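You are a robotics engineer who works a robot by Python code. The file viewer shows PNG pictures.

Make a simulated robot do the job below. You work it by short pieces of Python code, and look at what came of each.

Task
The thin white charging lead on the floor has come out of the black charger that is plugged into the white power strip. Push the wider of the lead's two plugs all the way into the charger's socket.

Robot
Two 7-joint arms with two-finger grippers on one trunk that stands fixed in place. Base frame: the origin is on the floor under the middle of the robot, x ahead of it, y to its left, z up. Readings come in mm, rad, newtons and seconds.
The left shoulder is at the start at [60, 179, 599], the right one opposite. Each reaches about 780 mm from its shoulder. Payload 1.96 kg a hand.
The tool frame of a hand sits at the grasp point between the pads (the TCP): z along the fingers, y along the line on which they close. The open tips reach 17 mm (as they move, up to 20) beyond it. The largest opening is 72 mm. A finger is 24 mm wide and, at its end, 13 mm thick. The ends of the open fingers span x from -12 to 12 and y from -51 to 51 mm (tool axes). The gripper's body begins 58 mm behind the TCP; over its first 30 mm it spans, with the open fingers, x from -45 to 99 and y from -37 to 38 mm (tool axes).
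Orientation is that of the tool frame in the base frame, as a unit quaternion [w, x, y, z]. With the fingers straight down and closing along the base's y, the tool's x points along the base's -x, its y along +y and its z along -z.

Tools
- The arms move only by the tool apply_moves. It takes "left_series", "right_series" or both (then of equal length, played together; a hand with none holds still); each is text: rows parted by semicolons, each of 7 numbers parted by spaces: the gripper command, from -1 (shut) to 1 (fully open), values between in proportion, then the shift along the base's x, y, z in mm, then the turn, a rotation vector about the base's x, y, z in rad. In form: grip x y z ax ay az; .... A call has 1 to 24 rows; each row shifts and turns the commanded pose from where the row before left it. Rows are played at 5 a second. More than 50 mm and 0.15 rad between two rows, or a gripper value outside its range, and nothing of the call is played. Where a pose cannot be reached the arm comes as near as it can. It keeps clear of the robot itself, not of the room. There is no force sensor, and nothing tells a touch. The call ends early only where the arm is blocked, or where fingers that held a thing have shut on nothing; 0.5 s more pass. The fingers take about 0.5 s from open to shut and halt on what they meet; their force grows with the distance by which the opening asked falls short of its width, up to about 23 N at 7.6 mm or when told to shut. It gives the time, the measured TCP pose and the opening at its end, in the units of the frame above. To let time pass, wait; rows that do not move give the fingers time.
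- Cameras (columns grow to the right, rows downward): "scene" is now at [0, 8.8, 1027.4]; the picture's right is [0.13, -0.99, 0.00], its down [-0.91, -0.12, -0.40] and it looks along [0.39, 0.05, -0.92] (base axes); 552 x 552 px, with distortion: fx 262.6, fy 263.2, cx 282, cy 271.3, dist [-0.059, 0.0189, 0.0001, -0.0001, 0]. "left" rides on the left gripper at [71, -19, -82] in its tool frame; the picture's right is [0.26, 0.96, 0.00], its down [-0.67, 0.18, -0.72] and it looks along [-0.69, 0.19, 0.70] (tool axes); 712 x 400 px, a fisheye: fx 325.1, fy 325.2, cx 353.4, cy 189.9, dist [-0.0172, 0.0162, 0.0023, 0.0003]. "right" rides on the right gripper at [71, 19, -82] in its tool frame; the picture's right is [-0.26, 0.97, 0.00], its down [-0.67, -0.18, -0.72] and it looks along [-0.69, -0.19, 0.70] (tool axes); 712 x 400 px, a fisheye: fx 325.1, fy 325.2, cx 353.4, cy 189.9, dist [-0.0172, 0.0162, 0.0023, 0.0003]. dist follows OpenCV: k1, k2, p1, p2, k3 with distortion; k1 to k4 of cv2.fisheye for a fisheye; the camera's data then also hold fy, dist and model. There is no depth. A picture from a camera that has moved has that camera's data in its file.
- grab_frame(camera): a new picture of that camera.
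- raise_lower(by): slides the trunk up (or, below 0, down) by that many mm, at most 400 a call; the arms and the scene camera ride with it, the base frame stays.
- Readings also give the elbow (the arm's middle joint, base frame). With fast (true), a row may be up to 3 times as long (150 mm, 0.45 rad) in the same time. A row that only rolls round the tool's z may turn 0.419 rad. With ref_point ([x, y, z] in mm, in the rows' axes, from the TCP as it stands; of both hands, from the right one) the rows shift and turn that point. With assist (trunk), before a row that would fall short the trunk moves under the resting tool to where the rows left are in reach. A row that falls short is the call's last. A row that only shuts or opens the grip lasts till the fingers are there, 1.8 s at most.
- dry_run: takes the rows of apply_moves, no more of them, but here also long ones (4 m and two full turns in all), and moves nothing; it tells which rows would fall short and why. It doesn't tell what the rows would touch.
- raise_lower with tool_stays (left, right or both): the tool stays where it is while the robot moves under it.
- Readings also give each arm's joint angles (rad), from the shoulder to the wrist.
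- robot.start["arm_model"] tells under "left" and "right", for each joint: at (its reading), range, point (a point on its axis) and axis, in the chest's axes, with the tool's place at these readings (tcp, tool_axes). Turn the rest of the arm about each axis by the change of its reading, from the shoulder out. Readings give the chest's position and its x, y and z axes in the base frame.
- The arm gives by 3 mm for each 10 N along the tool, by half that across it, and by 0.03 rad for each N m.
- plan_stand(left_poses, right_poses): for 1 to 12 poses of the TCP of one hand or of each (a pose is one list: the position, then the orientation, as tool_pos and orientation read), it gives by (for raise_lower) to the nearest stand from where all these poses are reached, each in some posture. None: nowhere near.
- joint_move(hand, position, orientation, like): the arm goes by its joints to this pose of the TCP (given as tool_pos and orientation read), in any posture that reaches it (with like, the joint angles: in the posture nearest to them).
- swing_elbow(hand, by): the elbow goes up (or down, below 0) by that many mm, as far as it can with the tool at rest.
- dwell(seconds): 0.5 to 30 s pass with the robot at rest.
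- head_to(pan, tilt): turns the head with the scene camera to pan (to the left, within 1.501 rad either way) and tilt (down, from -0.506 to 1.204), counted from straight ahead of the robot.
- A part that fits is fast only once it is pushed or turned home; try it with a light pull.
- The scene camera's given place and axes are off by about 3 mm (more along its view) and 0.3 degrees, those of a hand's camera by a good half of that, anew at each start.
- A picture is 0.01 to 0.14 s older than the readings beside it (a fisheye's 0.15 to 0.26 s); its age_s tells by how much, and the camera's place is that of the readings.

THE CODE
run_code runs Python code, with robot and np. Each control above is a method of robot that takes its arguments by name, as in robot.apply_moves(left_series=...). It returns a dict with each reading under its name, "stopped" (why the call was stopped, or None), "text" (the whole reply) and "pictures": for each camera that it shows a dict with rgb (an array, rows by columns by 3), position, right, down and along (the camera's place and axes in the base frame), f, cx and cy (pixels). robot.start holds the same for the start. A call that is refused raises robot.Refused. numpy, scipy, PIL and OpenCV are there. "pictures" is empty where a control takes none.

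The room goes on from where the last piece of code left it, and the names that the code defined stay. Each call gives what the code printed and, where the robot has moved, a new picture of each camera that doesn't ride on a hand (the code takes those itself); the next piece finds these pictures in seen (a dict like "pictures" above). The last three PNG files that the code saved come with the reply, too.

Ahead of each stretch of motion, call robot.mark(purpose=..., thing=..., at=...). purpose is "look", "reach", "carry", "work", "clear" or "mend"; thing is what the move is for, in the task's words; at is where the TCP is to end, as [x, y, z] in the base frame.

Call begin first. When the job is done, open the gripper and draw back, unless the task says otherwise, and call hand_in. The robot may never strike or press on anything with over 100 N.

Request:
begin()

```text
The code runs in /workdir/runs/start0.
time: 0.0
left_tool_pos: [314.4, 321.8, 347.7]
left_orientation: [-0.001, 0.0, 1.0, -0.001]
left_width: 71.9
left_joint angles: [0.529, 0.492, 0.017, 2.323, -0.026, 0.326, -0.489]
left_elbow: [196.3, 257.4, 822.0]
right_tool_pos: [484.0, 43.4, 379.9]
right_orientation: [-0.001, 0.0, 1.0, 0.0]
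right_width: 72.1
right_joint angles: [-0.452, 0.836, 0.042, 1.473, -0.042, 0.833, 0.508]
right_elbow: [260.0, -81.2, 755.7]
trunk travel left (down, up): [-144.0, 846.0]
chest position: [0.4, 0.4, 599.9]
chest axes: [[1.0, 0.0004, -0.0018], [-0.0004, 1.0, -0.0011], [0.0018, 0.0011, 1.0]]
head pan, tilt: [0.131, 1.162]
at 0 s; pictures: scene
```

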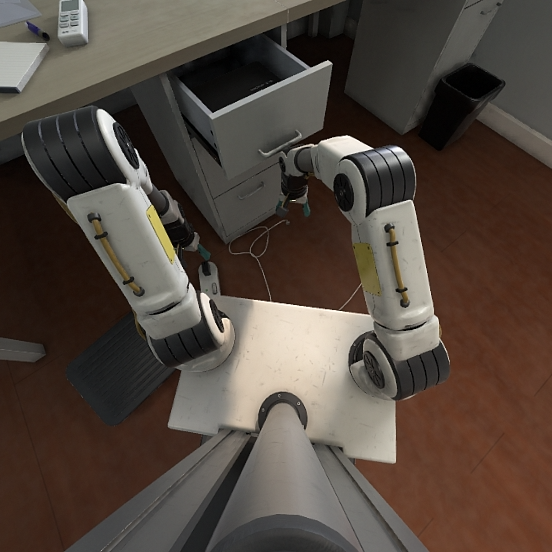

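```python
from PIL import Image
import cv2
print(robot.start.keys())
print(robot.start['arm_model'])
P={}
for c in ['scene','left','right']:
    r=robot.grab_frame(camera=c)
    p=r['pictures'][c]; P[c]=p
    print(c,{k:v for k,v in p.items() if k!='rgb'})
    im=Image.fromarray(p['rgb'])
    im=im.resize((im.width*2,im.height*2),Image.LANCZOS)
    im.save(c+'.png')
print(r['text'])
```

```text
dict_keys(['stopped', 'text', 'time', 'left_tool_pos', 'left_orientation', 'left_width', 'left_joint angles', 'left_elbow', 'right_tool_pos', 'right_orientation', 'right_width', 'right_joint angles', 'right_elbow', 'trunk travel left (down, up)', 'chest position', 'chest axes', 'head pan, tilt', 'pictures', 'arm_model'])
{'left': {'at': [0.52936, 0.49253, 0.01798, 2.32234, -0.02583, 0.3262, -0.48887], 'range': [[-2.25147, 2.25147], [-0.31416, 2.70526], [-2.56563, 2.56563], [0.03491, 2.56563], [-2.86234, 2.86234], [-2.00713, 0.95993], [-3.00197, 3.00197]], 'point': [[59.1, 178.0, -99.3], [58.9, 177.9, 0.7], [91.8, 197.2, 72.1], [195.2, 256.9, 222.5], [252.3, 288.3, 138.9], [313.0, 320.6, -62.6], [313.2, 320.7, -132.6]], 'axis': [[-0.0018, -0.0011, 1.0], [-0.505, 0.8631, 0.0], [-0.4065, -0.2378, -0.8822], [-0.4913, 0.8709, -0.0084], [-0.2853, -0.1518, 0.9463], [-0.4699, 0.8827, -0.0001], [-0.0027, -0.0013, 1.0]], 'slides': [False, False, False, False, False, False, False], 'tcp': [313.5, 320.9, -250.6], 'tool_axes': [[-1.0, -0.0003, -0.0027], [-0.0003, 1.0, 0.0013], [0.0027, 0.0013, -1.0]]}, 'right': {'at': [-0.45221, 0.83619, 0.04102, 1.47288, -0.04136, 0.83252, 0.50737], 'range': [[-2.25147, 2.25147], [-0.31416, 2.70526], [-2.56563, 2.56563], [0.03491, 2.56563], [-2.86234, 2.86234], [-2.00713, 0.95993], [-3.00197, 3.00197]], 'point': [[59.1, -179.1, -99.7], [58.9, -179.2, 0.3], [112.9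, -153.0, 54.7], [259.0, -80.4, 156.1], [344.9, -34.3, 114.5], [482.8, 42.4, -28.3], [483.0, 42.5, -98.3]], 'axis': [[0.0018, 0.0011, -1.0], [-0.437, 0.8994, 0.0002], [0.6662, 0.3236, 0.6719], [-0.4615, 0.8866, 0.0306], [0.6482, 0.3605, -0.6708], [-0.4861, 0.8739, 0.0], [0.0026, 0.0014, -1.0]], 'slides': [False, False, False, False, False, False, False], 'tcp': [483.3, 42.7, -216.3], 'tool_axes': [[-1.0, -0.0002, -0.0026], [-0.0003, 1.0, 0.0014], [0.0026, 0.0014, -1.0]]}}
scene {'position': array([   0. ,    8.8, 1027.4]), 'right': array([ 1.312e-01, -9.914e-01,  8.000e-04]), 'down': array([-0.9106, -0.1209, -0.3952]), 'along': array([ 0.3919,  0.0511, -0.9186]), 'f': 262.6, 'cx': 282.0, 'cy': 271.3, 'fy': 263.2, 'dist': array([-0.059 ,  0.0189,  0.0001, -0.0001,  0.    ]), 'model': 'radial', 'age_s': 0.048}
left {'position': array([245.1, 303.2, 428.2]), 'right': array([-2.620e-01,  9.651e-01, -6.000e-04]), 'down': array([0.6747, 0.1836, 0.7149]), 'along': array([ 0.69  ,  0.1869, -0.6993]), 'f': 325.1, 'cx': 353.4, 'cy': 189.9, 'fy': 325.2, 'dist': array([-0.0172,  0.0162,  0.0023,  0.0003]), 'model': 'fisheye', 'age_s': 0.175}
right {'position': array([413.5,  63.4, 461.8]), 'right': array([ 2.612e-01,  9.653e-01, -7.000e-04]), 'down': array([ 0.6748, -0.182 ,  0.7153]), 'along': array([ 0.6903, -0.1873, -0.6989]), 'f': 325.1, 'cx': 353.4, 'cy': 189.9, 'fy': 325.2, 'dist': array([-0.0172,  0.0162,  0.0023,  0.0003]), 'model': 'fisheye', 'age_s': 0.246}
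taken
at 0 s; pictures: scene.png, left.png, right.png
```

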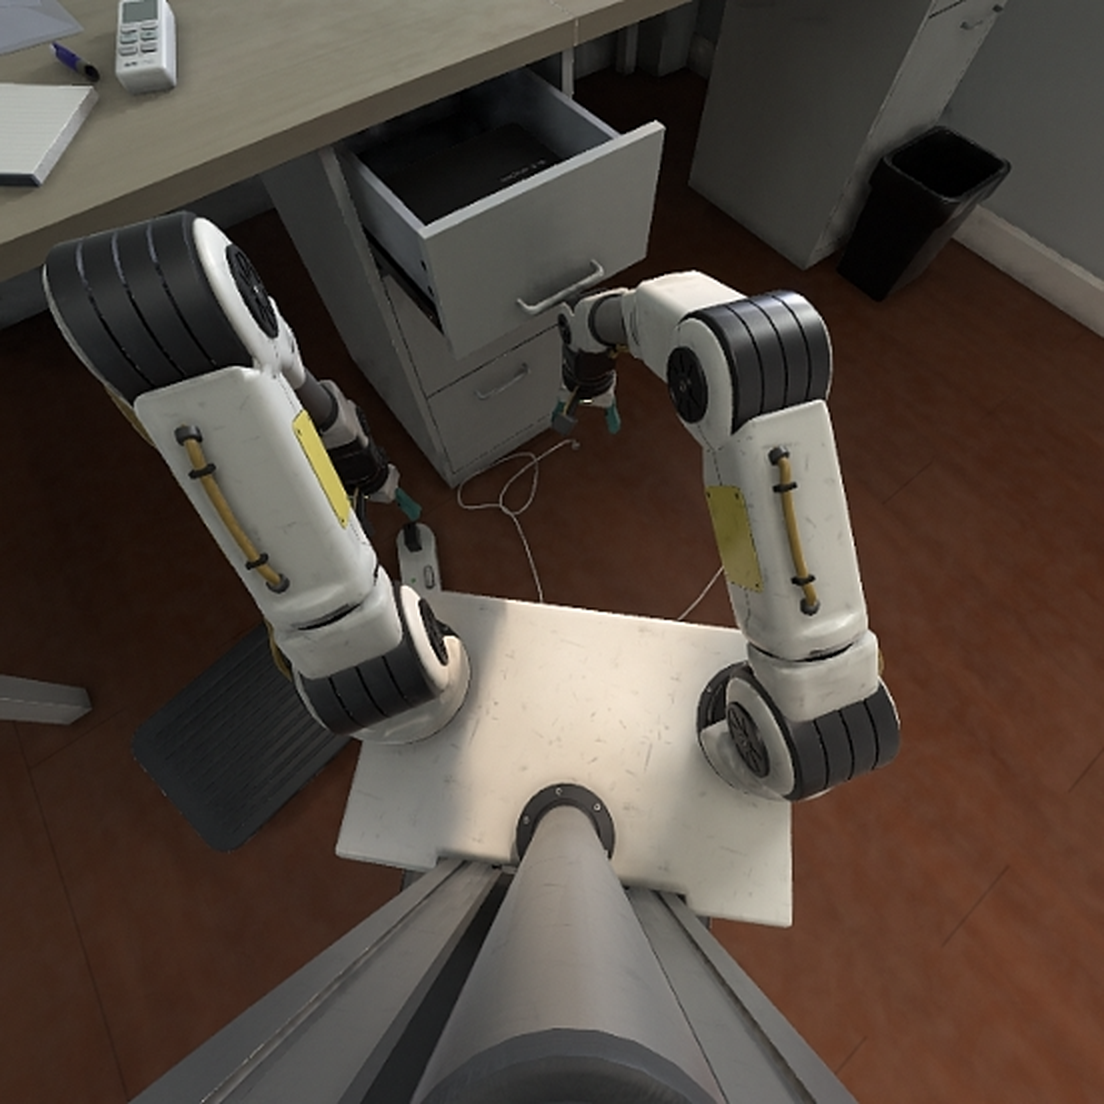

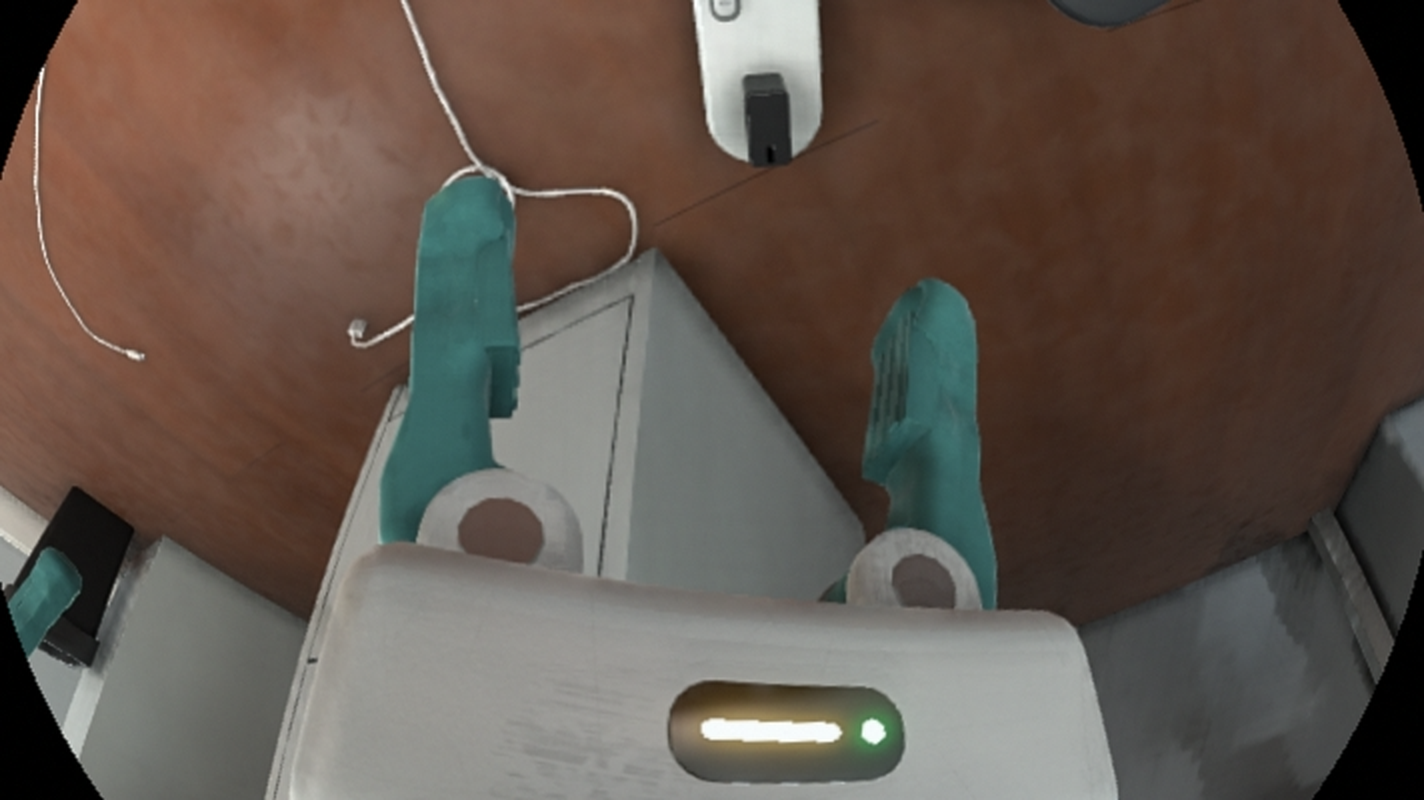

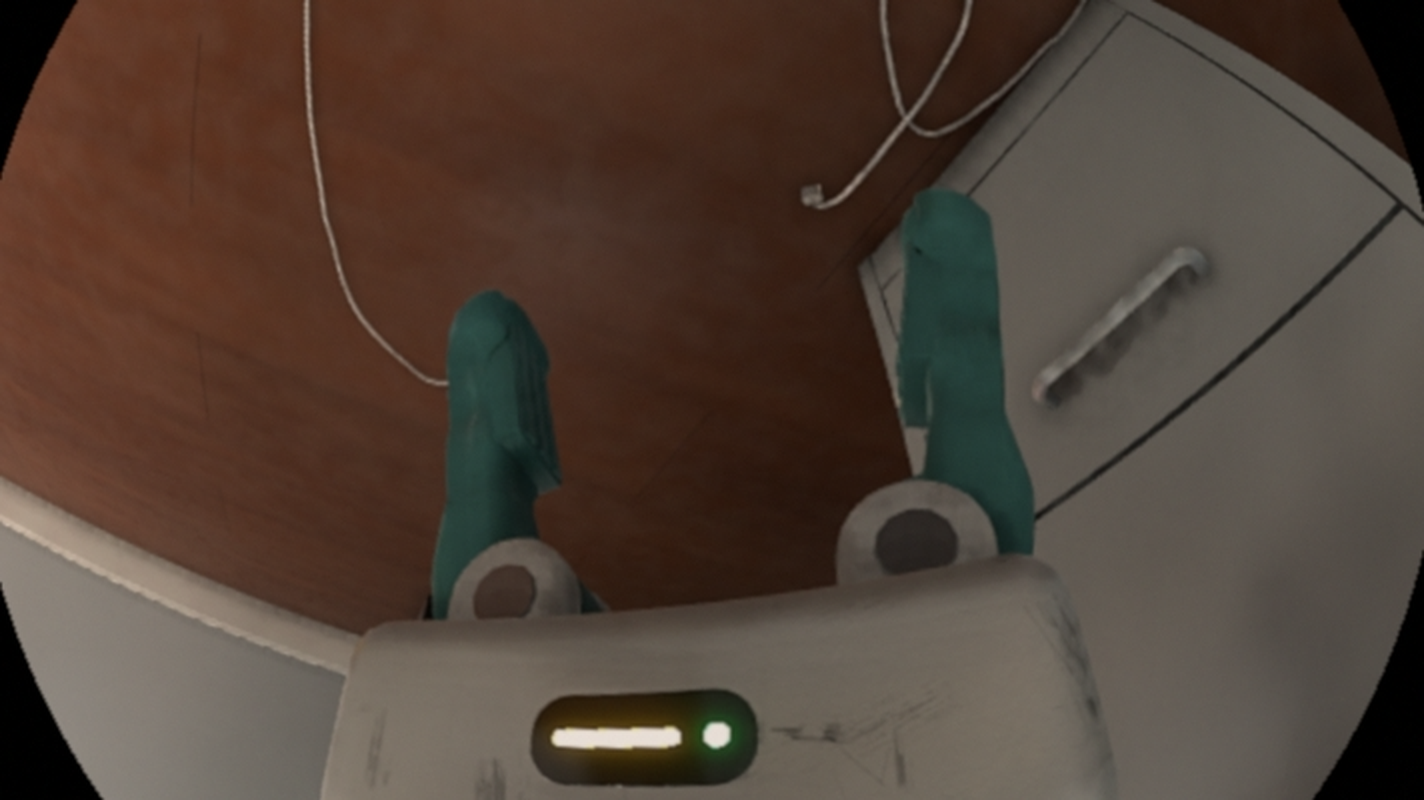

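```python
from scipy.spatial.transform import Rotation as Rot
from scipy.optimize import least_squares
np.set_printoptions(precision=3,suppress=True,linewidth=150)
def Kmat(p): return np.array([[p['f'],0,p['cx']],[0,p['fy'],p['cy']],[0,0,1.]])
def Rc(p): return np.array([p['right'],p['down'],p['along']]).T
def ray(p,u,v):
    pt=np.array([[[u,v]]],float)
    if p['model']=='fisheye': n=cv2.fisheye.undistortPoints(pt,Kmat(p),np.array(p['dist'],float).reshape(4,1))[0,0]
    else: n=cv2.undistortPoints(pt,Kmat(p),np.array(p['dist'],float))[0,0]
    d=Rc(p)@np.array([n[0],n[1],1.]); return np.array(p['position'],float),d/np.linalg.norm(d)
def onz(p,u,v,z=0):
    o,d=ray(p,u,v); return o+d*(z-o[2])/d[2]
def proj(p,X):
    X=np.atleast_2d(np.array(X,float)); c=(X-p['position'])@Rc(p)
    if p['model']=='fisheye':
        r=np.hypot(c[:,0],c[:,1]); th=np.arctan2(r,c[:,2]); k=p['dist']
        td=th*(1+k[0]*th**2+k[1]*th**4+k[2]*th**6+k[3]*th**8)
        s=td/np.maximum(r,1e-9)
        out=np.c_[p['f']*c[:,0]*s+p['cx'],p['fy']*c[:,1]*s+p['cy']]
    else:
        out=cv2.projectPoints(c.reshape(-1,1,3),np.zeros(3),np.zeros(3),Kmat(p),np.array(p['dist'],float))[0].reshape(-1,2)
    return out
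def tri(obs):
    A=np.zeros((3,3));b=np.zeros(3)
    rs=[ray(*o) for o in obs]
    for o,d in rs:
        M=np.eye(3)-np.outer(d,d);A+=M;b+=M@o
    X=np.linalg.solve(A,b)
    return X,[np.linalg.norm(np.cross(X-o,d)) for o,d in rs]
from PIL import ImageDraw
def crop(p,u,v,h,name,s=None,gain=1,pts=None,gamma=1,w=None,lines=None):
    w=w or h
    s=s or max(1,int(1000/(2*max(h,w))))
    u0,v0=int(u-w),int(v-h)
    a=p['rgb'].astype(float)/255
    a=np.clip((a*gain)**gamma,0,1)
    im=Image.fromarray((a*255).astype(np.uint8)).crop((u0,v0,u0+2*w,v0+2*h)).resize((2*w*s,2*h*s),Image.BICUBIC)
    d=ImageDraw.Draw(im)
    st=5 if max(h,w)<=30 else (10 if max(h,w)<=80 else 50)
    for x in range(u0,u0+2*w):
        if x%st==0:
            X=(x-u0+.5)*s; d.line([X,0,X,8],fill=(255,255,0)); d.text((X+2,8),str(x),fill=(255,255,0))
    for y in range(v0,v0+2*h):
        if y%st==0:
            Y=(y-v0+.5)*s; d.line([0,Y,8,Y],fill=(255,255,0)); d.text((10,Y-5),str(y),fill=(255,255,0))
    if pts is not None:
        for q in pts:
            X=(q[0]-u0+.5)*s;Y=(q[1]-v0+.5)*s
            d.ellipse([X-2,Y-2,X+2,Y+2],fill=(255,0,0))
    if lines is not None:
        for L in lines:
            d.line([((q[0]-u0+.5)*s,(q[1]-v0+.5)*s) for q in L],fill=(0,255,0))
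    im.save(name); return im
P0=dict(P)
crop(P['left'],383,55,45,'a.png',gain=1.3,gamma=.7)
crop(P['left'],182,165,25,'b.png',gain=1.2)
crop(P['right'],410,98,25,'c.png',gain=1.6)
print(tri([(P['left'],178,164),(P['right'],405.5,97),(P['scene'],287.5,222.5)]))
print(onz(P['left'],68,177))
print(tri([(P['left'],385,76),(P['scene'],205,265)]))
for uv in [(327,124),(197,194),(431,262)]: print(onz(P['left'],*uv))
```

```text
(array([681.612,  74.976,   5.175]), [np.float64(0.43911151099371976), np.float64(2.3227091433506826), np.float64(2.3985014728720544)])
[ 808.317 -272.358    0.   ]
(array([424.017, 398.023,   6.914]), [np.float64(2.79781841495501), np.float64(2.797818414955035)])
[534.712 338.28    0.   ]
[764.86  106.725  -0.   ]
[869.964 678.301   0.   ]
at 0 s; pictures: a.png, b.png, c.png
```

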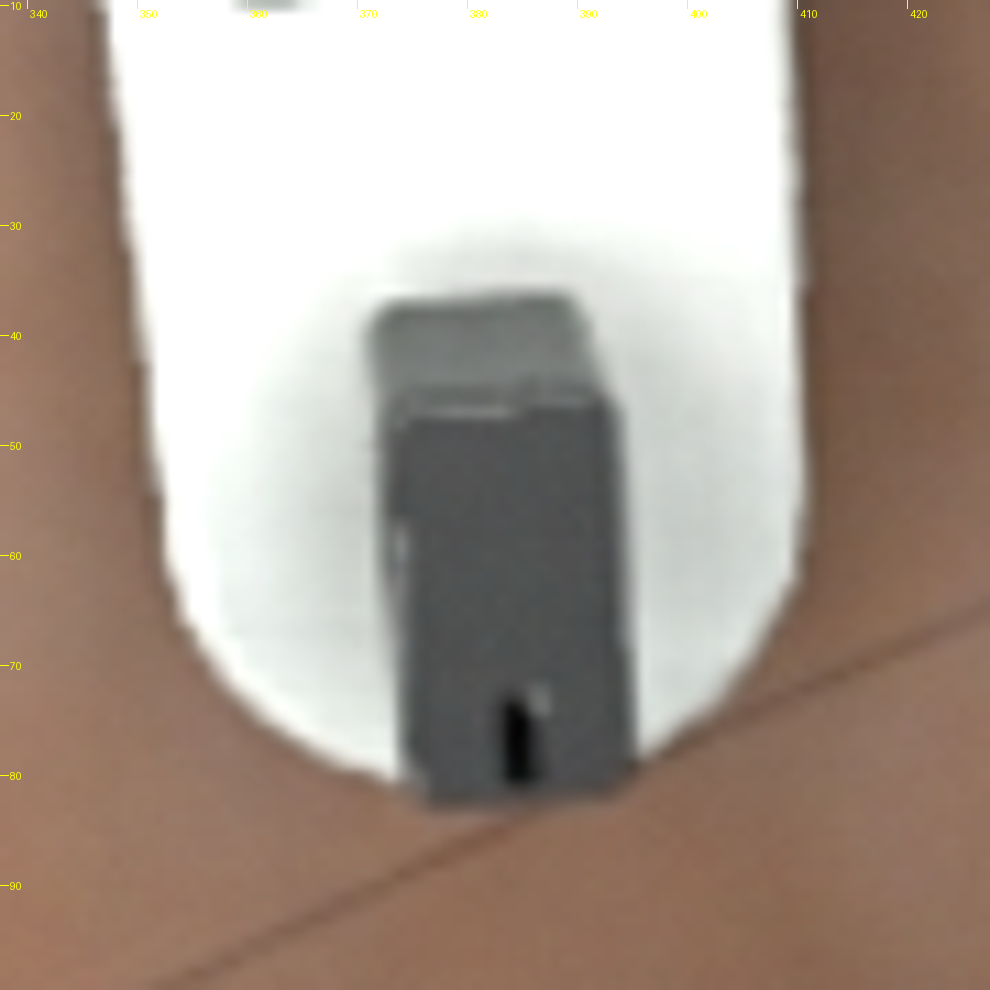

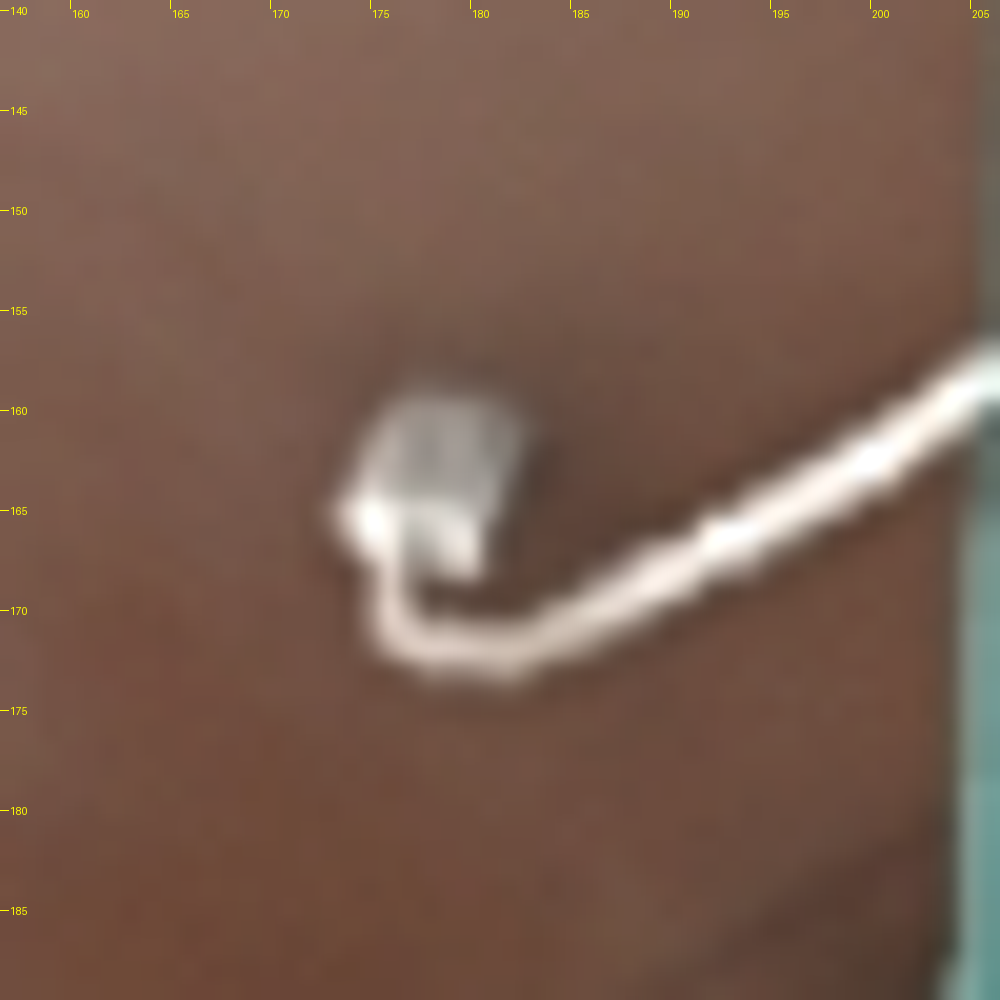

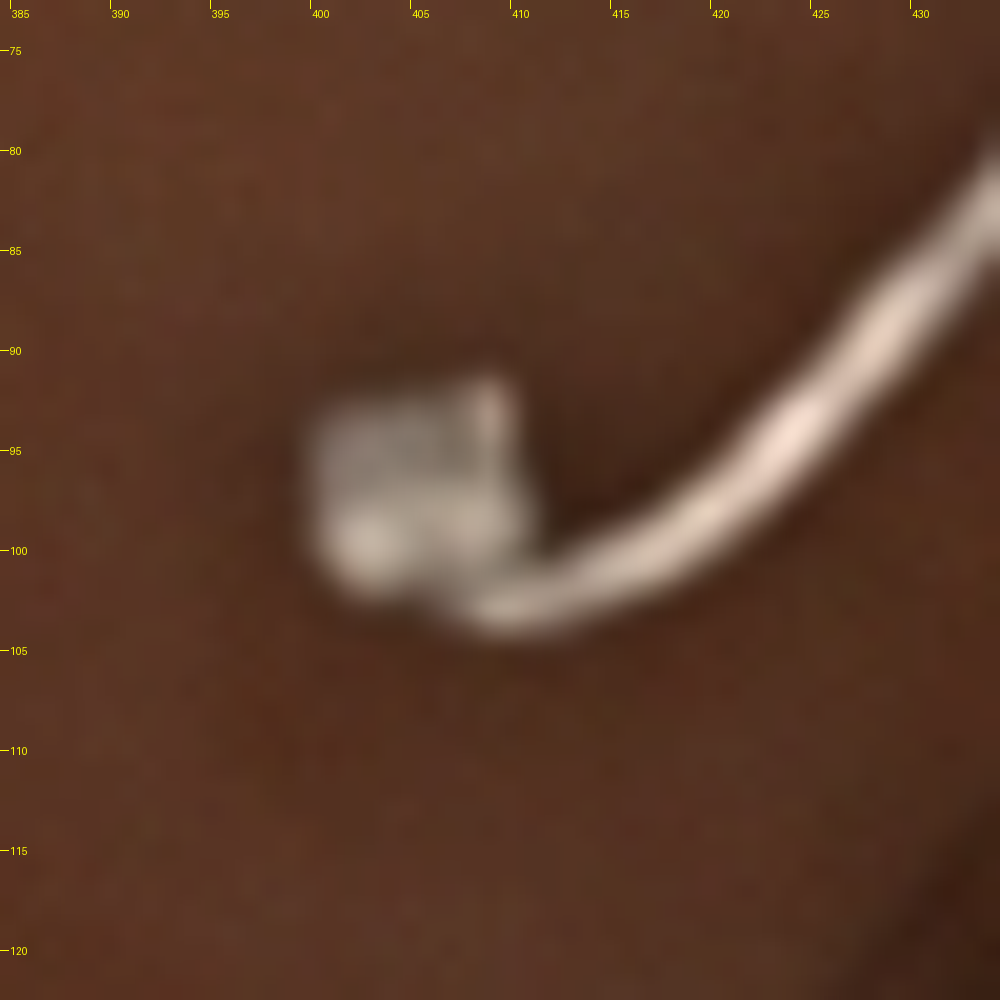

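```python
crop(P['left'],62,172,25,'a.png',gain=1.1)
crop(P['scene'],255,235,70,'b.png',gain=1.5,gamma=.8)
crop(P['scene'],265,130,110,'c.png',gain=1.5,gamma=.8)
```

```text
at 0 s; pictures: a.png, b.png, c.png
```

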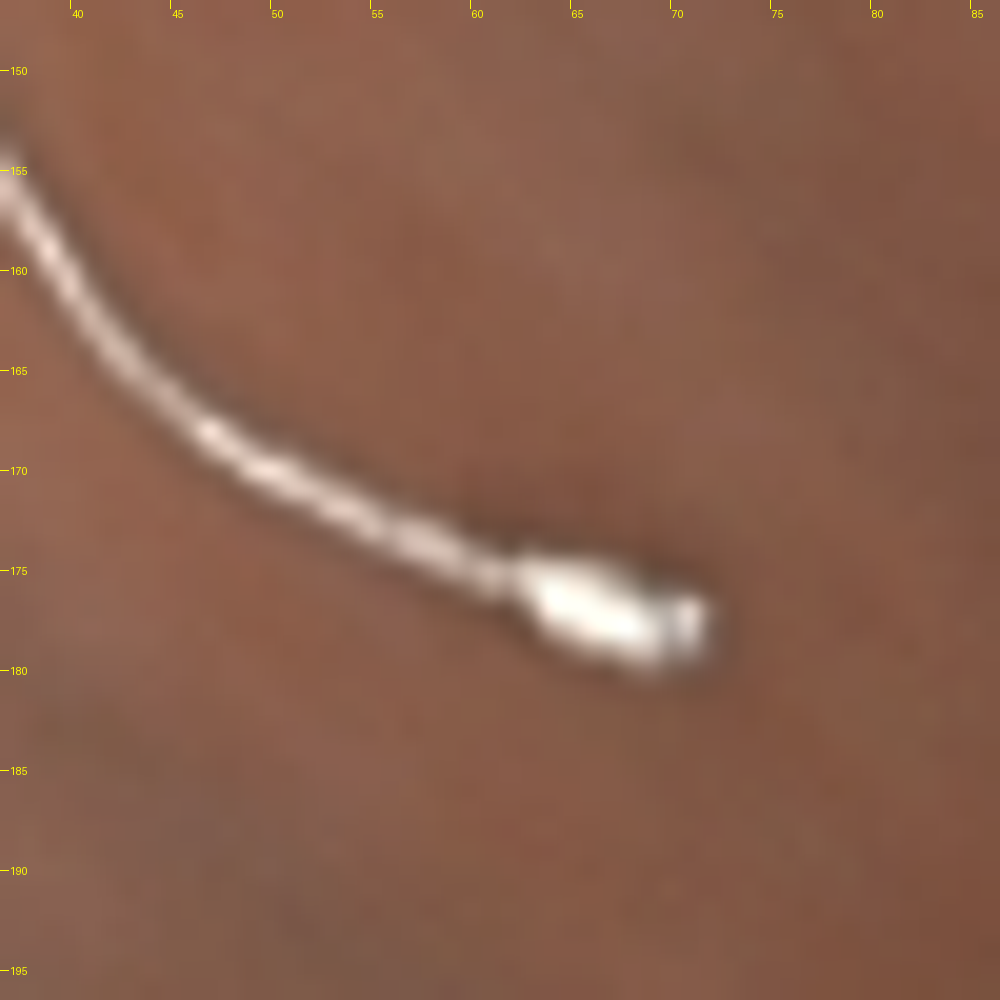

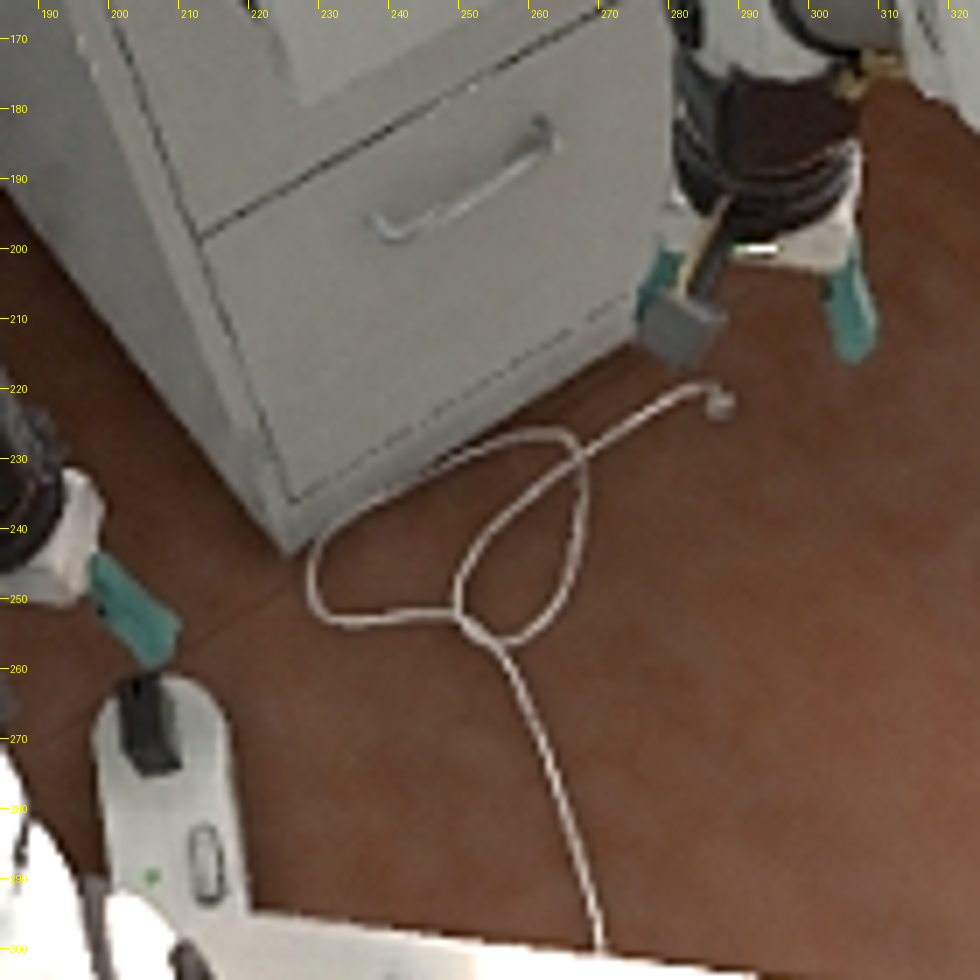

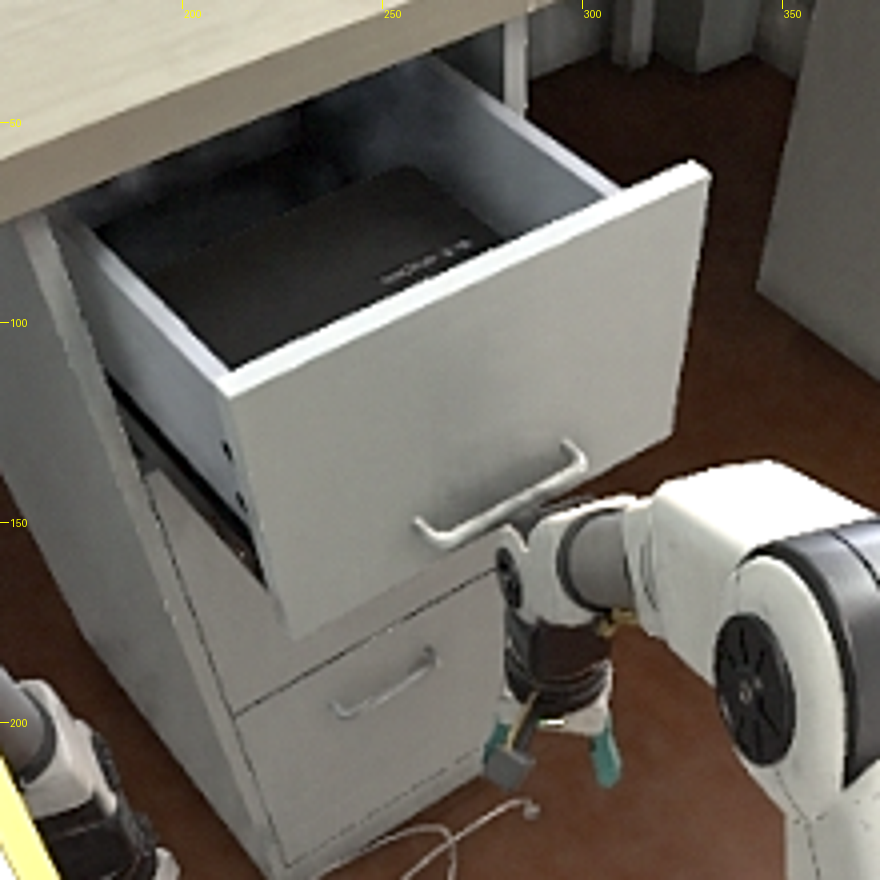

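```python
S=P['scene'];L=P['left'];R_=P['right']
A=tri([(S,225.5,244),(L,327,124)]);print(A)
B=tri([(R_,430,132),(L,197,194)]);print(B)
A=np.array([535,338,0.]);B=np.array([765,107,0.])
uu=(B-A)/np.linalg.norm(B-A); nn=np.array([uu[1],-uu[0],0]);print(uu,nn)
def onplane(p,u,v,X0,N):
    o,d=ray(p,u,v);return o+d*((X0-o)@N)/(d@N)
def cab(X): X=np.array(X);return np.array([(X-A)@uu,(X-A)@nn,X[2]])
for uv in [(212,116),(228,179),(213,199),(226,236),(190,137)]:
    X=onplane(S,*uv,A+14*uu,uu);print(uv,X,cab(X))
for uv in [(332,63),(322,128)]:
    X=onplane(S,*uv,B-14*uu,uu);print(uv,X,cab(X))
for uv in [(263,156),(301,135)]:
    X=onplane(S,*uv,A+175*nn,nn);print(uv,X,cab(X))
print('handle low',tri([(S,241,199),(R_,593,128)]),tri([(S,263,185),(R_,520,192)]))
print('plug',cab([681,75,0]))
for uv in [(287,222),(283,220),(267,230),(255,240),(250,250),(257,256),(266,247),(268,232),(262,226),(232,240),(229,248),(235,253),(250,252),(257,258),(270,300),(340,309),(360,285)]:
    print(uv,onz(S,*uv,2))
print('charger')
for z in [30,40,50,60,70,80,90]:
    print(z,onz(L,384.5,76.5,z),proj(S,onz(L,384.5,76.5,z)),proj(S,onz(L,380,36.5,z)),proj(S,onz(L,385,82.5,z)),proj(S,onz(L,362,9,z)))
```

```text
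(array([545.786, 339.478, -16.964]), [np.float64(0.3746560260104503), np.float64(0.37465602601062814)])
(array([761.587, 108.009,   2.761]), [np.float64(0.06037060342230586), np.float64(0.0603706034223304)])
[ 0.706 -0.709  0.   ] [-0.709 -0.706  0.   ]
(212, 116) [398.429 182.264 728.14 ] [ 14.    206.663 728.14 ]
(228, 179) [399.022 182.854 575.066] [ 14.    205.826 575.066]
(213, 199) [524.236 307.526 331.138] [ 14.     29.129 331.138]
(226, 236) [530.38  313.644  83.574] [14.    20.459 83.574]
(190, 137) [526.878 310.157 568.961] [ 14.     25.401 568.961]
(332, 63) [622.249 -15.377 708.886] [311.977 187.505 708.886]
(322, 128) [622.237 -15.389 552.763] [311.977 187.521 552.763]
(263, 156) [502.906 122.207 551.492] [130.275 175.    551.492]
(301, 135) [588.019  36.725 552.741] [250.904 175.    552.741]
handle low (array([589.803, 235.957, 261.792]), [np.float64(0.5601928938111899), np.float64(0.5601928938113097)]) (array([670.362, 170.465, 251.743]), [np.float64(1.7490826834670274), np.float64(1.7490826834671265)])
plug [289.385  82.104   0.   ]
(287, 222) [686.514  75.436   2.   ]
(283, 220) [695.011  95.243   2.   ]
(267, 230) [631.524 160.628   2.   ]
(255, 240) [572.737 205.945   2.   ]
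(250, 250) [520.034 219.108   2.   ]
(257, 256) [494.991 183.481   2.   ]
(266, 247) [544.046 151.449   2.   ]
(268, 232) [621.613 154.473   2.   ]
(262, 226) [649.777 186.77    2.   ]
(232, 240) [559.347 308.598   2.   ]
(229, 248) [517.75  313.383   2.   ]
(235, 253) [496.842 281.879   2.   ]
(250, 252) [510.286 217.327   2.   ]
(257, 258) [485.432 181.842   2.   ]
(270, 300) [305.487  97.553   2.   ]
(340, 309) [ 304.954 -186.923    2.   ]
(360, 285) [ 418.701 -265.593    2.   ]
charger
30 [417.988 392.967  30.   ] [[204.347 263.469]] [[206.587 275.769]] [[204.043 261.548]] [[212.389 283.289]]
40 [413.646 390.712  40.   ] [[203.967 263.457]] [[206.164 275.563]] [[203.67  261.565]] [[211.869 282.962]]
50 [409.304 388.458  50.   ] [[203.58  263.443]] [[205.734 275.354]] [[203.289 261.582]] [[211.339 282.629]]
60 [404.962 386.204  60.   ] [[203.185 263.43 ]] [[205.294 275.141]] [[202.9   261.599]] [[210.799 282.289]]
70 [400.621 383.949  70.   ] [[202.782 263.416]] [[204.846 274.923]] [[202.503 261.616]] [[210.248 281.943]]
80 [396.279 381.695  80.   ] [[202.37  263.403]] [[204.389 274.701]] [[202.097 261.634]] [[209.686 281.59 ]]
90 [391.937 379.441  90.   ] [[201.95  263.388]] [[203.923 274.474]] [[201.683 261.653]] [[209.113 281.23 ]]
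at 0 s; pictures: none, as the robot has not moved
```

```python
def avg(c,n=8):
    ps=[robot.grab_frame(camera=c)['pictures'][c] for i in range(n)]
    p=dict(ps[-1]);p['rgb']=np.mean([q['rgb'].astype(float) for q in ps],0)
    p['sd']=np.std([q['rgb'].astype(float) for q in ps],0).mean()
    return p
L=avg('left',4);R_=avg('right',4);S=avg('scene',4);print(L['sd'],R_['sd'])
print(tri([(L,178,163.5),(R_,405.3,96.7)]))
print(tri([(L,175,166),(R_,402.5,100)]))
print(tri([(L,179.5,167),(R_,409,98.5)]))
for uvL in [(176,169),(178,171.7),(183,171.7),(190,168),(200,162.5)]:
    print(uvL,[ (z,proj(R_,onz(L,*uvL,z))[0].round(1).tolist()) for z in (0,10,20,30,40)])
crop(L,182,163,20,'a.png',gain=1.5,gamma=1.3)
crop(R_,408,94,20,'b.png',gain=2.5,gamma=1.3)
crop(S,285,222,12,'c.png',gain=2,gamma=1.2)
def quat(Rm):
    q=Rot.from_matrix(Rm).as_quat();return [float(q[3]),float(q[0]),float(q[1]),float(q[2])]
def qR(q): return Rot.from_quat([q[1],q[2],q[3],q[0]]).as_matrix()
def toolR(az,el,camup=True,roll=0):
    az=np.radians(az);el=np.radians(el)
    f=np.array([np.cos(az),np.sin(az),0]);up=np.array([0,0,1.])
    z=f*np.cos(el)-up*np.sin(el);x=f*np.sin(el)+up*np.cos(el)
    if not camup:x=-x
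    return np.array([x,np.cross(z,x),z]).T@Rot.from_rotvec([0,0,np.radians(roll)]).as_matrix()
for el in (25,35,45,55):
    for az in (-25,-10,5):
        r=robot.plan_stand(left_poses=[[675,76,18]+quat(toolR(az,el))]);print(el,az,r['text'])
```

```text
2.694228847197546 3.5154941825984527
(array([678.315,  76.732,   7.915]), [np.float64(0.2534213456886063), np.float64(0.253421345688577)])
(array([681.18 ,  71.479,  12.48 ]), [np.float64(0.31461829185244167), np.float64(0.31461829185241563)])
(array([679.854,  82.065,  14.052]), [np.float64(0.29948343758079643), np.float64(0.29948343758081053)])
(176, 169) [(0, [400.7, 107.8]), (10, [403.6, 104.9]), (20, [406.6, 101.8]), (30, [409.8, 98.5]), (40, [413.2, 95.1])]
(178, 171.7) [(0, [403.5, 110.6]), (10, [406.4, 107.7]), (20, [409.4, 104.6]), (30, [412.7, 101.4]), (40, [416.0, 98.0])]
(183, 171.7) [(0, [410.0, 107.9]), (10, [412.9, 104.9]), (20, [416.0, 101.9]), (30, [419.2, 98.7]), (40, [422.6, 95.2])]
(190, 168) [(0, [418.7, 98.8]), (10, [421.6, 95.9]), (20, [424.7, 92.7]), (30, [428.0, 89.5]), (40, [431.5, 86.0])]
(200, 162.5) [(0, [430.6, 85.9]), (10, [433.6, 82.9]), (20, [436.8, 79.7]), (30, [440.2, 76.4]), (40, [443.7, 72.9])]
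25 -25 by: None
25 -10 by: None
25 5 by: None
35 -25 by: None
35 -10 by: None
35 5 by: None
45 -25 by: None
45 -10 by: None
45 5 by: None
55 -25 by: None
55 -10 by: None
55 5 by: None
at 0 s; pictures: scene, a.png, b.png, c.png
```

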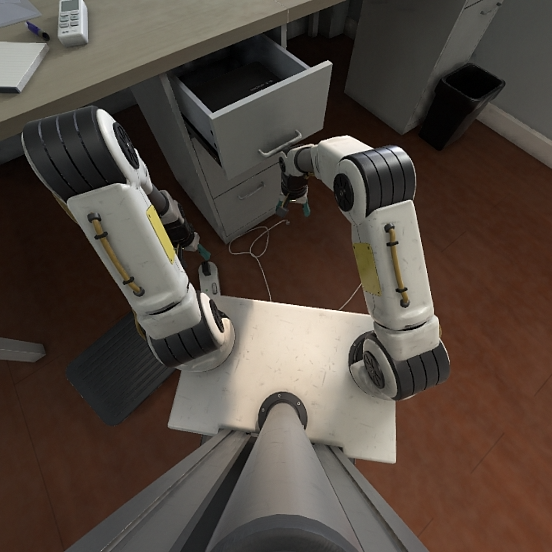

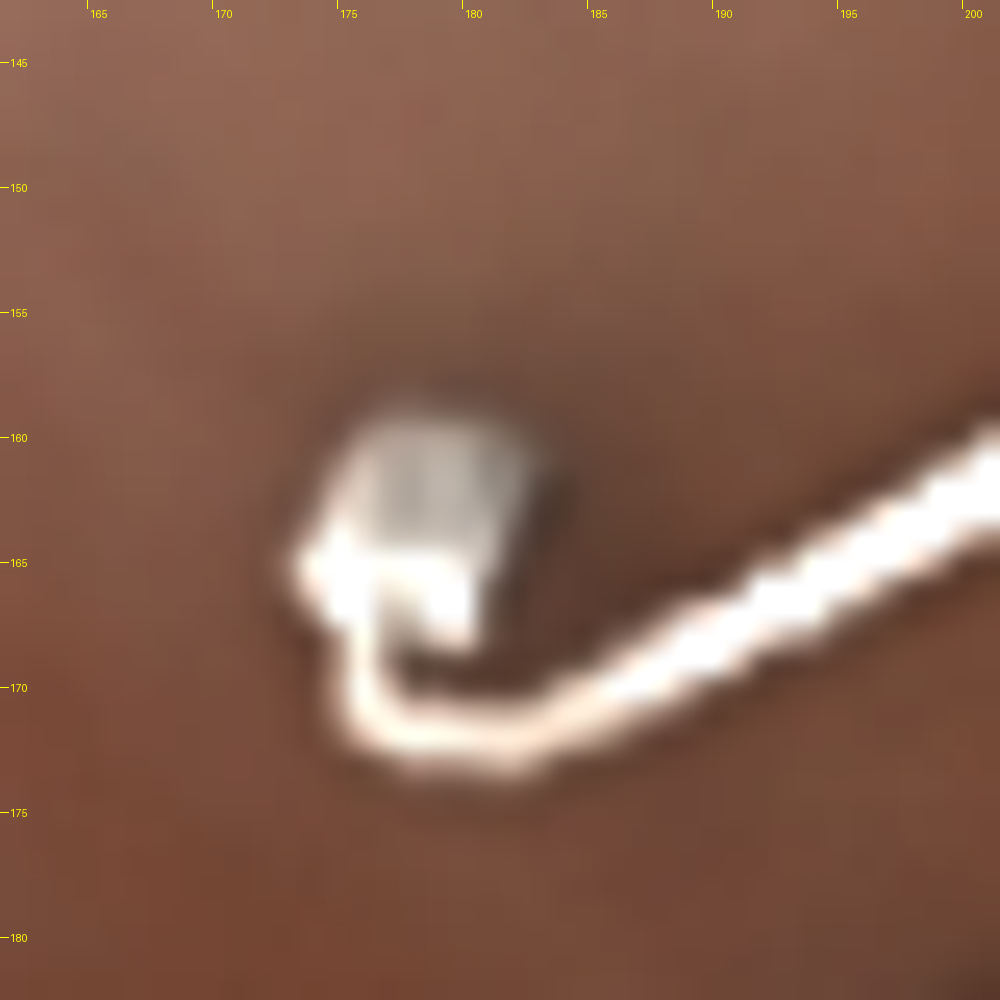

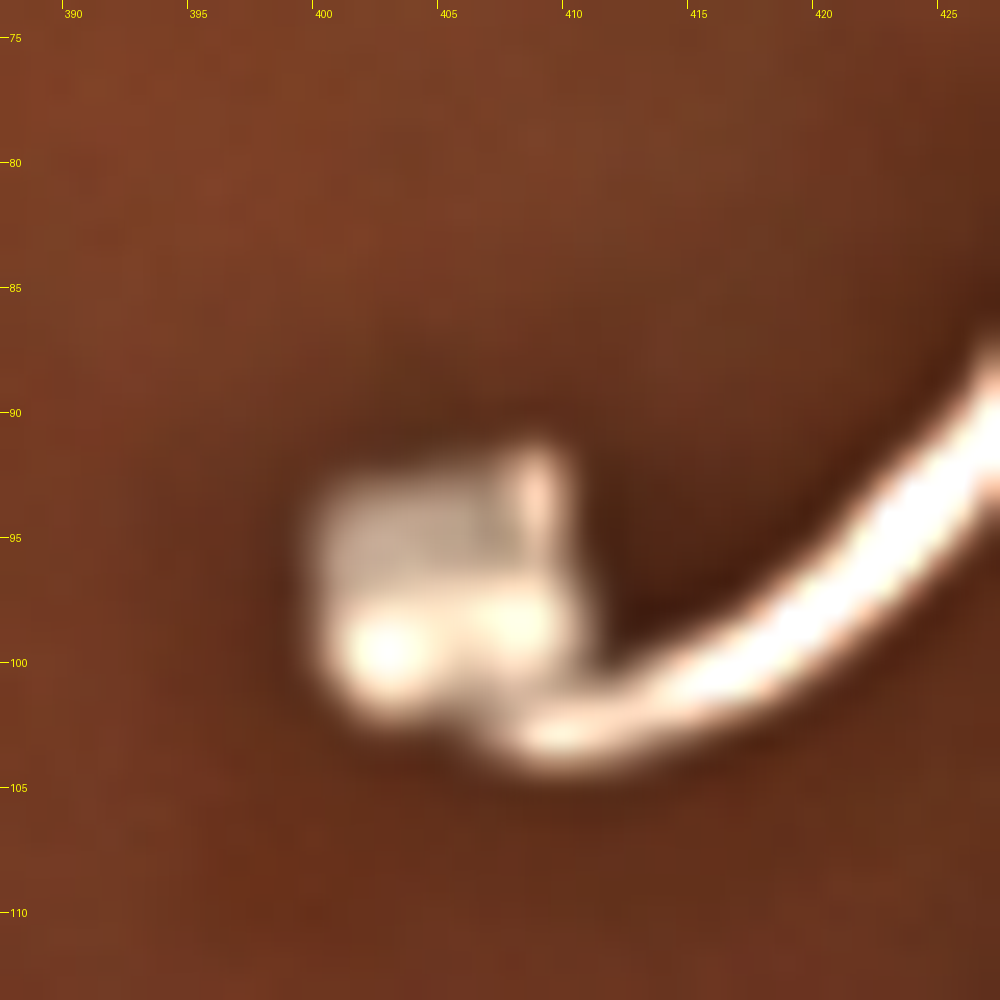

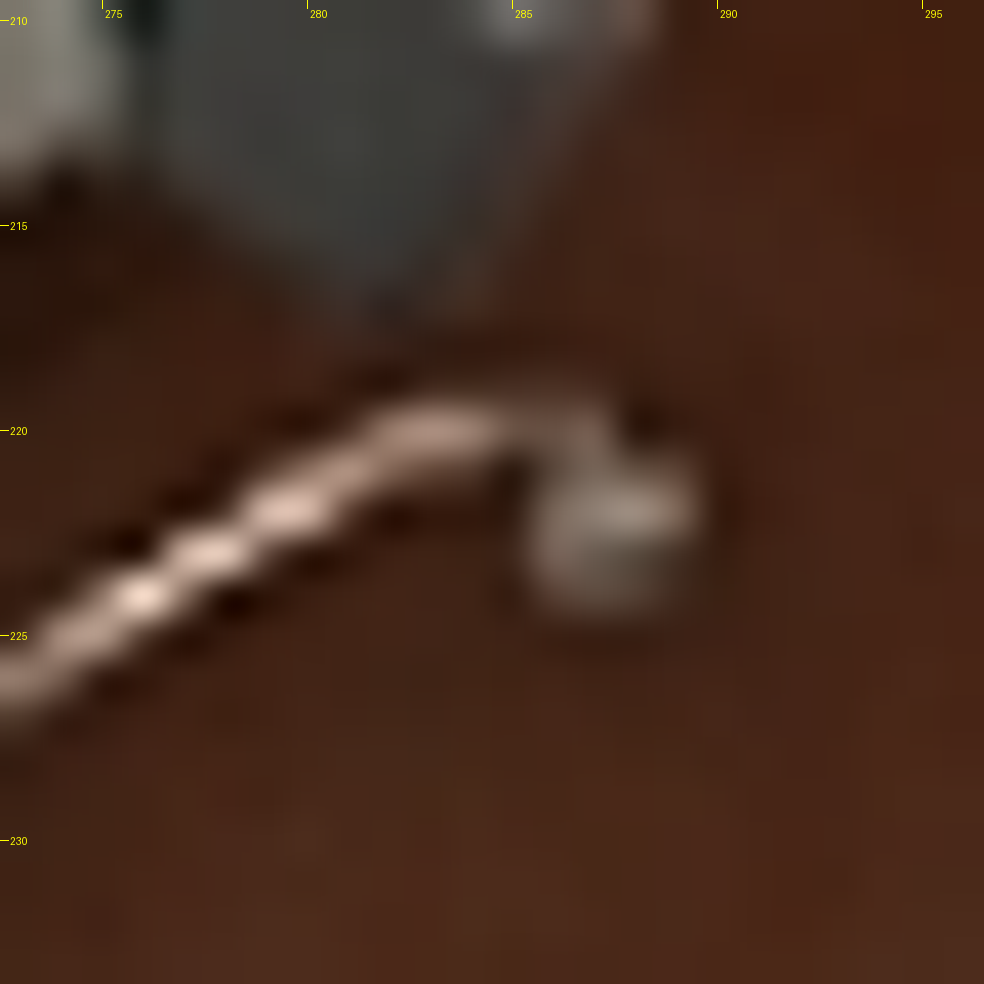

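```python
for uv in [(213,199),(226,236),(190.5,137),(160,73)]:
    X=onplane(S,*uv,A,nn);print(uv,X,cab(X))
print(tri([(L,316.5,148),(R_,563,6.5),(S,226,236)]))
print(tri([(R_,700,102),(S,213,199)]))
for z in (480,500,520,540):
    print(z,cab(onz(S,228,179,z)),cab(onz(S,322,128,z)))
# lead centre lines
from scipy.ndimage import map_coordinates,gaussian_filter
def refine(p,pts,n=40,wd=4):
    g=p['rgb'].astype(float)[:,:,2]
    pts=np.array(pts,float);s=np.r_[0,np.cumsum(np.linalg.norm(np.diff(pts,axis=0),axis=1))]
    t=np.linspace(0,s[-1],n);q=np.c_[np.interp(t,s,pts[:,0]),np.interp(t,s,pts[:,1])]
    T=np.gradient(q,axis=0);T/=np.linalg.norm(T,axis=1)[:,None];N=np.c_[-T[:,1],T[:,0]]
    out=[]
    for a,b in zip(q,N):
        k=np.linspace(-wd,wd,33);v=map_coordinates(g,[a[1]+k*b[1],a[0]+k*b[0]],order=1)
        v=np.clip(v-(v.min()+v.max())/2,0,None);out.append(a+b*(k@v)/v.sum())
    return np.array(out)
def match(p1,c1,p2,c2,zs=np.arange(-20,80,.5)):
    out=[]
    d2=np.c_[np.interp(np.linspace(0,len(c2)-1,2000),np.arange(len(c2)),c2[:,0]),np.interp(np.linspace(0,len(c2)-1,2000),np.arange(len(c2)),c2[:,1])]
    for a in c1:
        o,d=ray(p1,*a);X=o+np.outer((zs-o[2])/d[2],d);q=proj(p2,X)
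        D=np.linalg.norm(q[:,None]-d2[None],axis=2).min(1);i=D.argmin();out.append(np.r_[X[i],D[i]])
    return np.array(out)
cL=refine(L,[(180,172),(190,168),(203,161)],8);cR=refine(R_,[(408,103),(417,100),(430,86),(448,65),(470,38),(480,20),(484,2)])
print(match(L,cL,R_,cR))
cL=refine(L,[(265,153),(290,142),(310,133)],6,3);cR=refine(R_,[(462,67),(480,61),(500,46),(520,26),(540,5)],wd=3)
print(match(L,cL,R_,cR))
AM=robot.start['arm_model']
def fk(h,q,chest):
    m=AM[h];Rm=np.eye(3);t=np.zeros(3);pts=[]
    for i in range(7):
        p=np.array(m['point'][i]);a=np.array(m['axis'][i]);a=a/np.linalg.norm(a)
        pts.append(Rm@p+t)
        Ri=Rot.from_rotvec(a*(q[i]-m['at'][i])).as_matrix()
        t=t+Rm@(p-Ri@p);Rm=Rm@Ri
    CA=np.array(robot.start['chest axes']).T
    return CA@(Rm@np.array(m['tcp'])+t)+chest,CA@Rm@np.array(m['tool_axes']).T,np.array(pts)@CA.T+chest
print(fk('left',robot.start['left_joint angles'],np.array(robot.start['chest position'])))
for pt in ([632,160],[600,187],[573,206],[545,216]):
  for el in (40,45,50,60,70):
    r=robot.plan_stand(left_poses=[pt+[16]+quat(toolR(0,el))]);r2=robot.plan_stand(right_poses=[pt+[16]+quat(toolR(35,el))]);print(pt,el,r['text'],r2['text'])
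```

```text
(213, 199) [550.462 322.471 296.306] [ 21.914   0.    296.306]
(226, 236) [548.742 324.198  50.898] [19.477  0.    50.898]
(190.5, 137) [550.604 322.328 548.442] [ 22.116  -0.    548.442]
(160, 73) [540.399 332.577 710.673] [  7.652  -0.    710.673]
(array([548.751, 326.872,  48.015]), [np.float64(1.4530415300656507), np.float64(1.3224663935275514), np.float64(2.3566215896579608)])
(array([542.221, 317.965, 306.63 ]), [np.float64(0.3741844454486233), np.float64(0.374184445448634)])
480 [ 47.248 120.588 480.   ] [381.91 122.54 480.  ]
500 [ 40.253 138.52  500.   ] [362.688 140.401 500.   ]
520 [ 33.258 156.453 520.   ] [343.466 158.262 520.   ]
540 [ 26.264 174.385 540.   ] [324.244 176.123 540.   ]
[[678.118  89.032  28.      0.023]
 [674.395  97.515  28.5     0.006]
 [654.075 111.613  42.      0.012]
 [657.563 114.264  33.      0.015]
 [652.671 120.716  32.      0.006]
 [652.352 125.019  26.5     0.021]
 [651.336 129.52   21.5     0.006]
 [646.839 135.07   19.5     0.021]]
[[556.89  254.357  70.      0.013]
 [557.448 266.103  58.      0.003]
 [606.512 273.553 -15.5     0.012]
 [577.215 289.437   7.5     0.03 ]
 [586.397 302.995 -19.      0.01 ]
 [557.336 313.695  -1.5     0.22 ]]
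(array([313.062, 321.318, 348.447]), array([[-1.   , -0.001,  0.001],
       [-0.001,  1.   ,  0.001],
       [-0.001,  0.001, -1.   ]]), array([[ 59.25 , 178.314, 500.298],
       [ 59.23 , 178.324, 600.298],
       [ 92.225, 197.685, 671.638],
       [195.808, 257.544, 821.849],
       [252.7  , 288.932, 738.103],
       [312.938, 321.134, 536.448],
       [312.998, 321.191, 466.447]]))
[632, 160] 40 by: None by: None
[632, 160] 45 by: None by: None
[632, 160] 50 by: None by: None
[632, 160] 60 by: None by: None
[632, 160] 70 by: None by: None
[600, 187] 40 by: -100.0 by: None
[600, 187] 45 by: -100.0 by: None
[600, 187] 50 by: -100.0 by: None
[600, 187] 60 by: -100.0 by: None
[600, 187] 70 by: None by: None
[573, 206] 40 by: -100.0 by: None
[573, 206] 45 by: -100.0 by: None
[573, 206] 50 by: -100.0 by: None
[573, 206] 60 by: -100.0 by: None
[573, 206] 70 by: -100.0 by: None
[545, 216] 40 by: -100.0 by: None
[545, 216] 45 by: -100.0 by: None
[545, 216] 50 by: -100.0 by: None
[545, 216] 60 by: -100.0 by: None
[545, 216] 70 by: -100.0 by: None
at 0 s; pictures: scene
```

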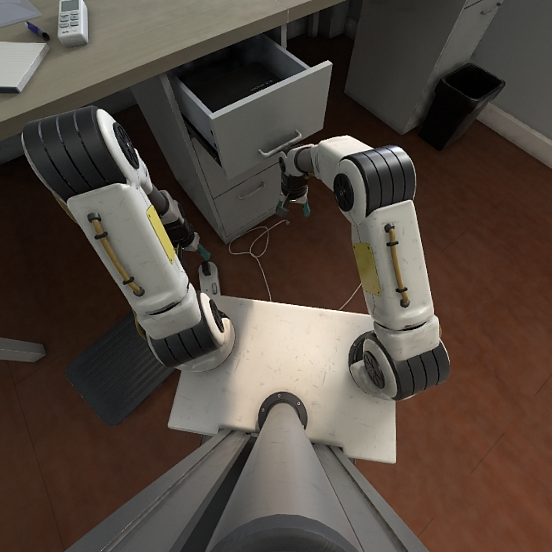

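```python
L0,R0,S0=L,R_,S
robot.mark(purpose='reach',thing='wider plug of the white charging lead',at=[314,322,204])
r=robot.raise_lower(by=-144);print(r['text'])
st=r
def look(n=4):
    global L,R_,S
    L=avg('left',n);R_=avg('right',n)
def save(p,name,s=2,gain=1,gamma=1):
    a=np.clip((p['rgb']/255*gain)**gamma,0,1)
    im=Image.fromarray((a*255).astype(np.uint8));im.resize((im.width*s,im.height*s),Image.LANCZOS).save(name)
look();L1,R1=L,R_;S1=avg('scene',4)
save(L,'a.png');save(R_,'b.png',gain=1.4)
q=proj(R_,[679,77,10])[0];crop(R_,q[0],q[1],25,'c.png',gain=1.8)
```

```text
time: 2.3
left_tool_pos: [314.3, 321.8, 203.3]
left_orientation: [-0.001, 0.0, 1.0, -0.002]
left_width: 71.9
left_joint angles: [0.531, 0.494, 0.017, 2.321, -0.024, 0.328, -0.49]
left_elbow: [197.6, 258.8, 677.2]
right_tool_pos: [484.2, 41.9, 236.0]
right_orientation: [-0.001, 0.0, 1.0, 0.0]
right_width: 72.1
right_joint angles: [-0.452, 0.836, 0.042, 1.471, -0.042, 0.834, 0.506]
right_elbow: [262.0, -81.6, 609.6]
trunk travel left (down, up): [0.0, 990.0]
chest position: [1.7, -0.5, 455.3]
chest axes: [[1.0, 0.0, -0.0018], [0.0, 1.0, -0.0011], [0.0018, 0.0011, 1.0]]
head pan, tilt: [0.131, 1.162]
at 2 s; pictures: scene, a.png, b.png, c.png
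```

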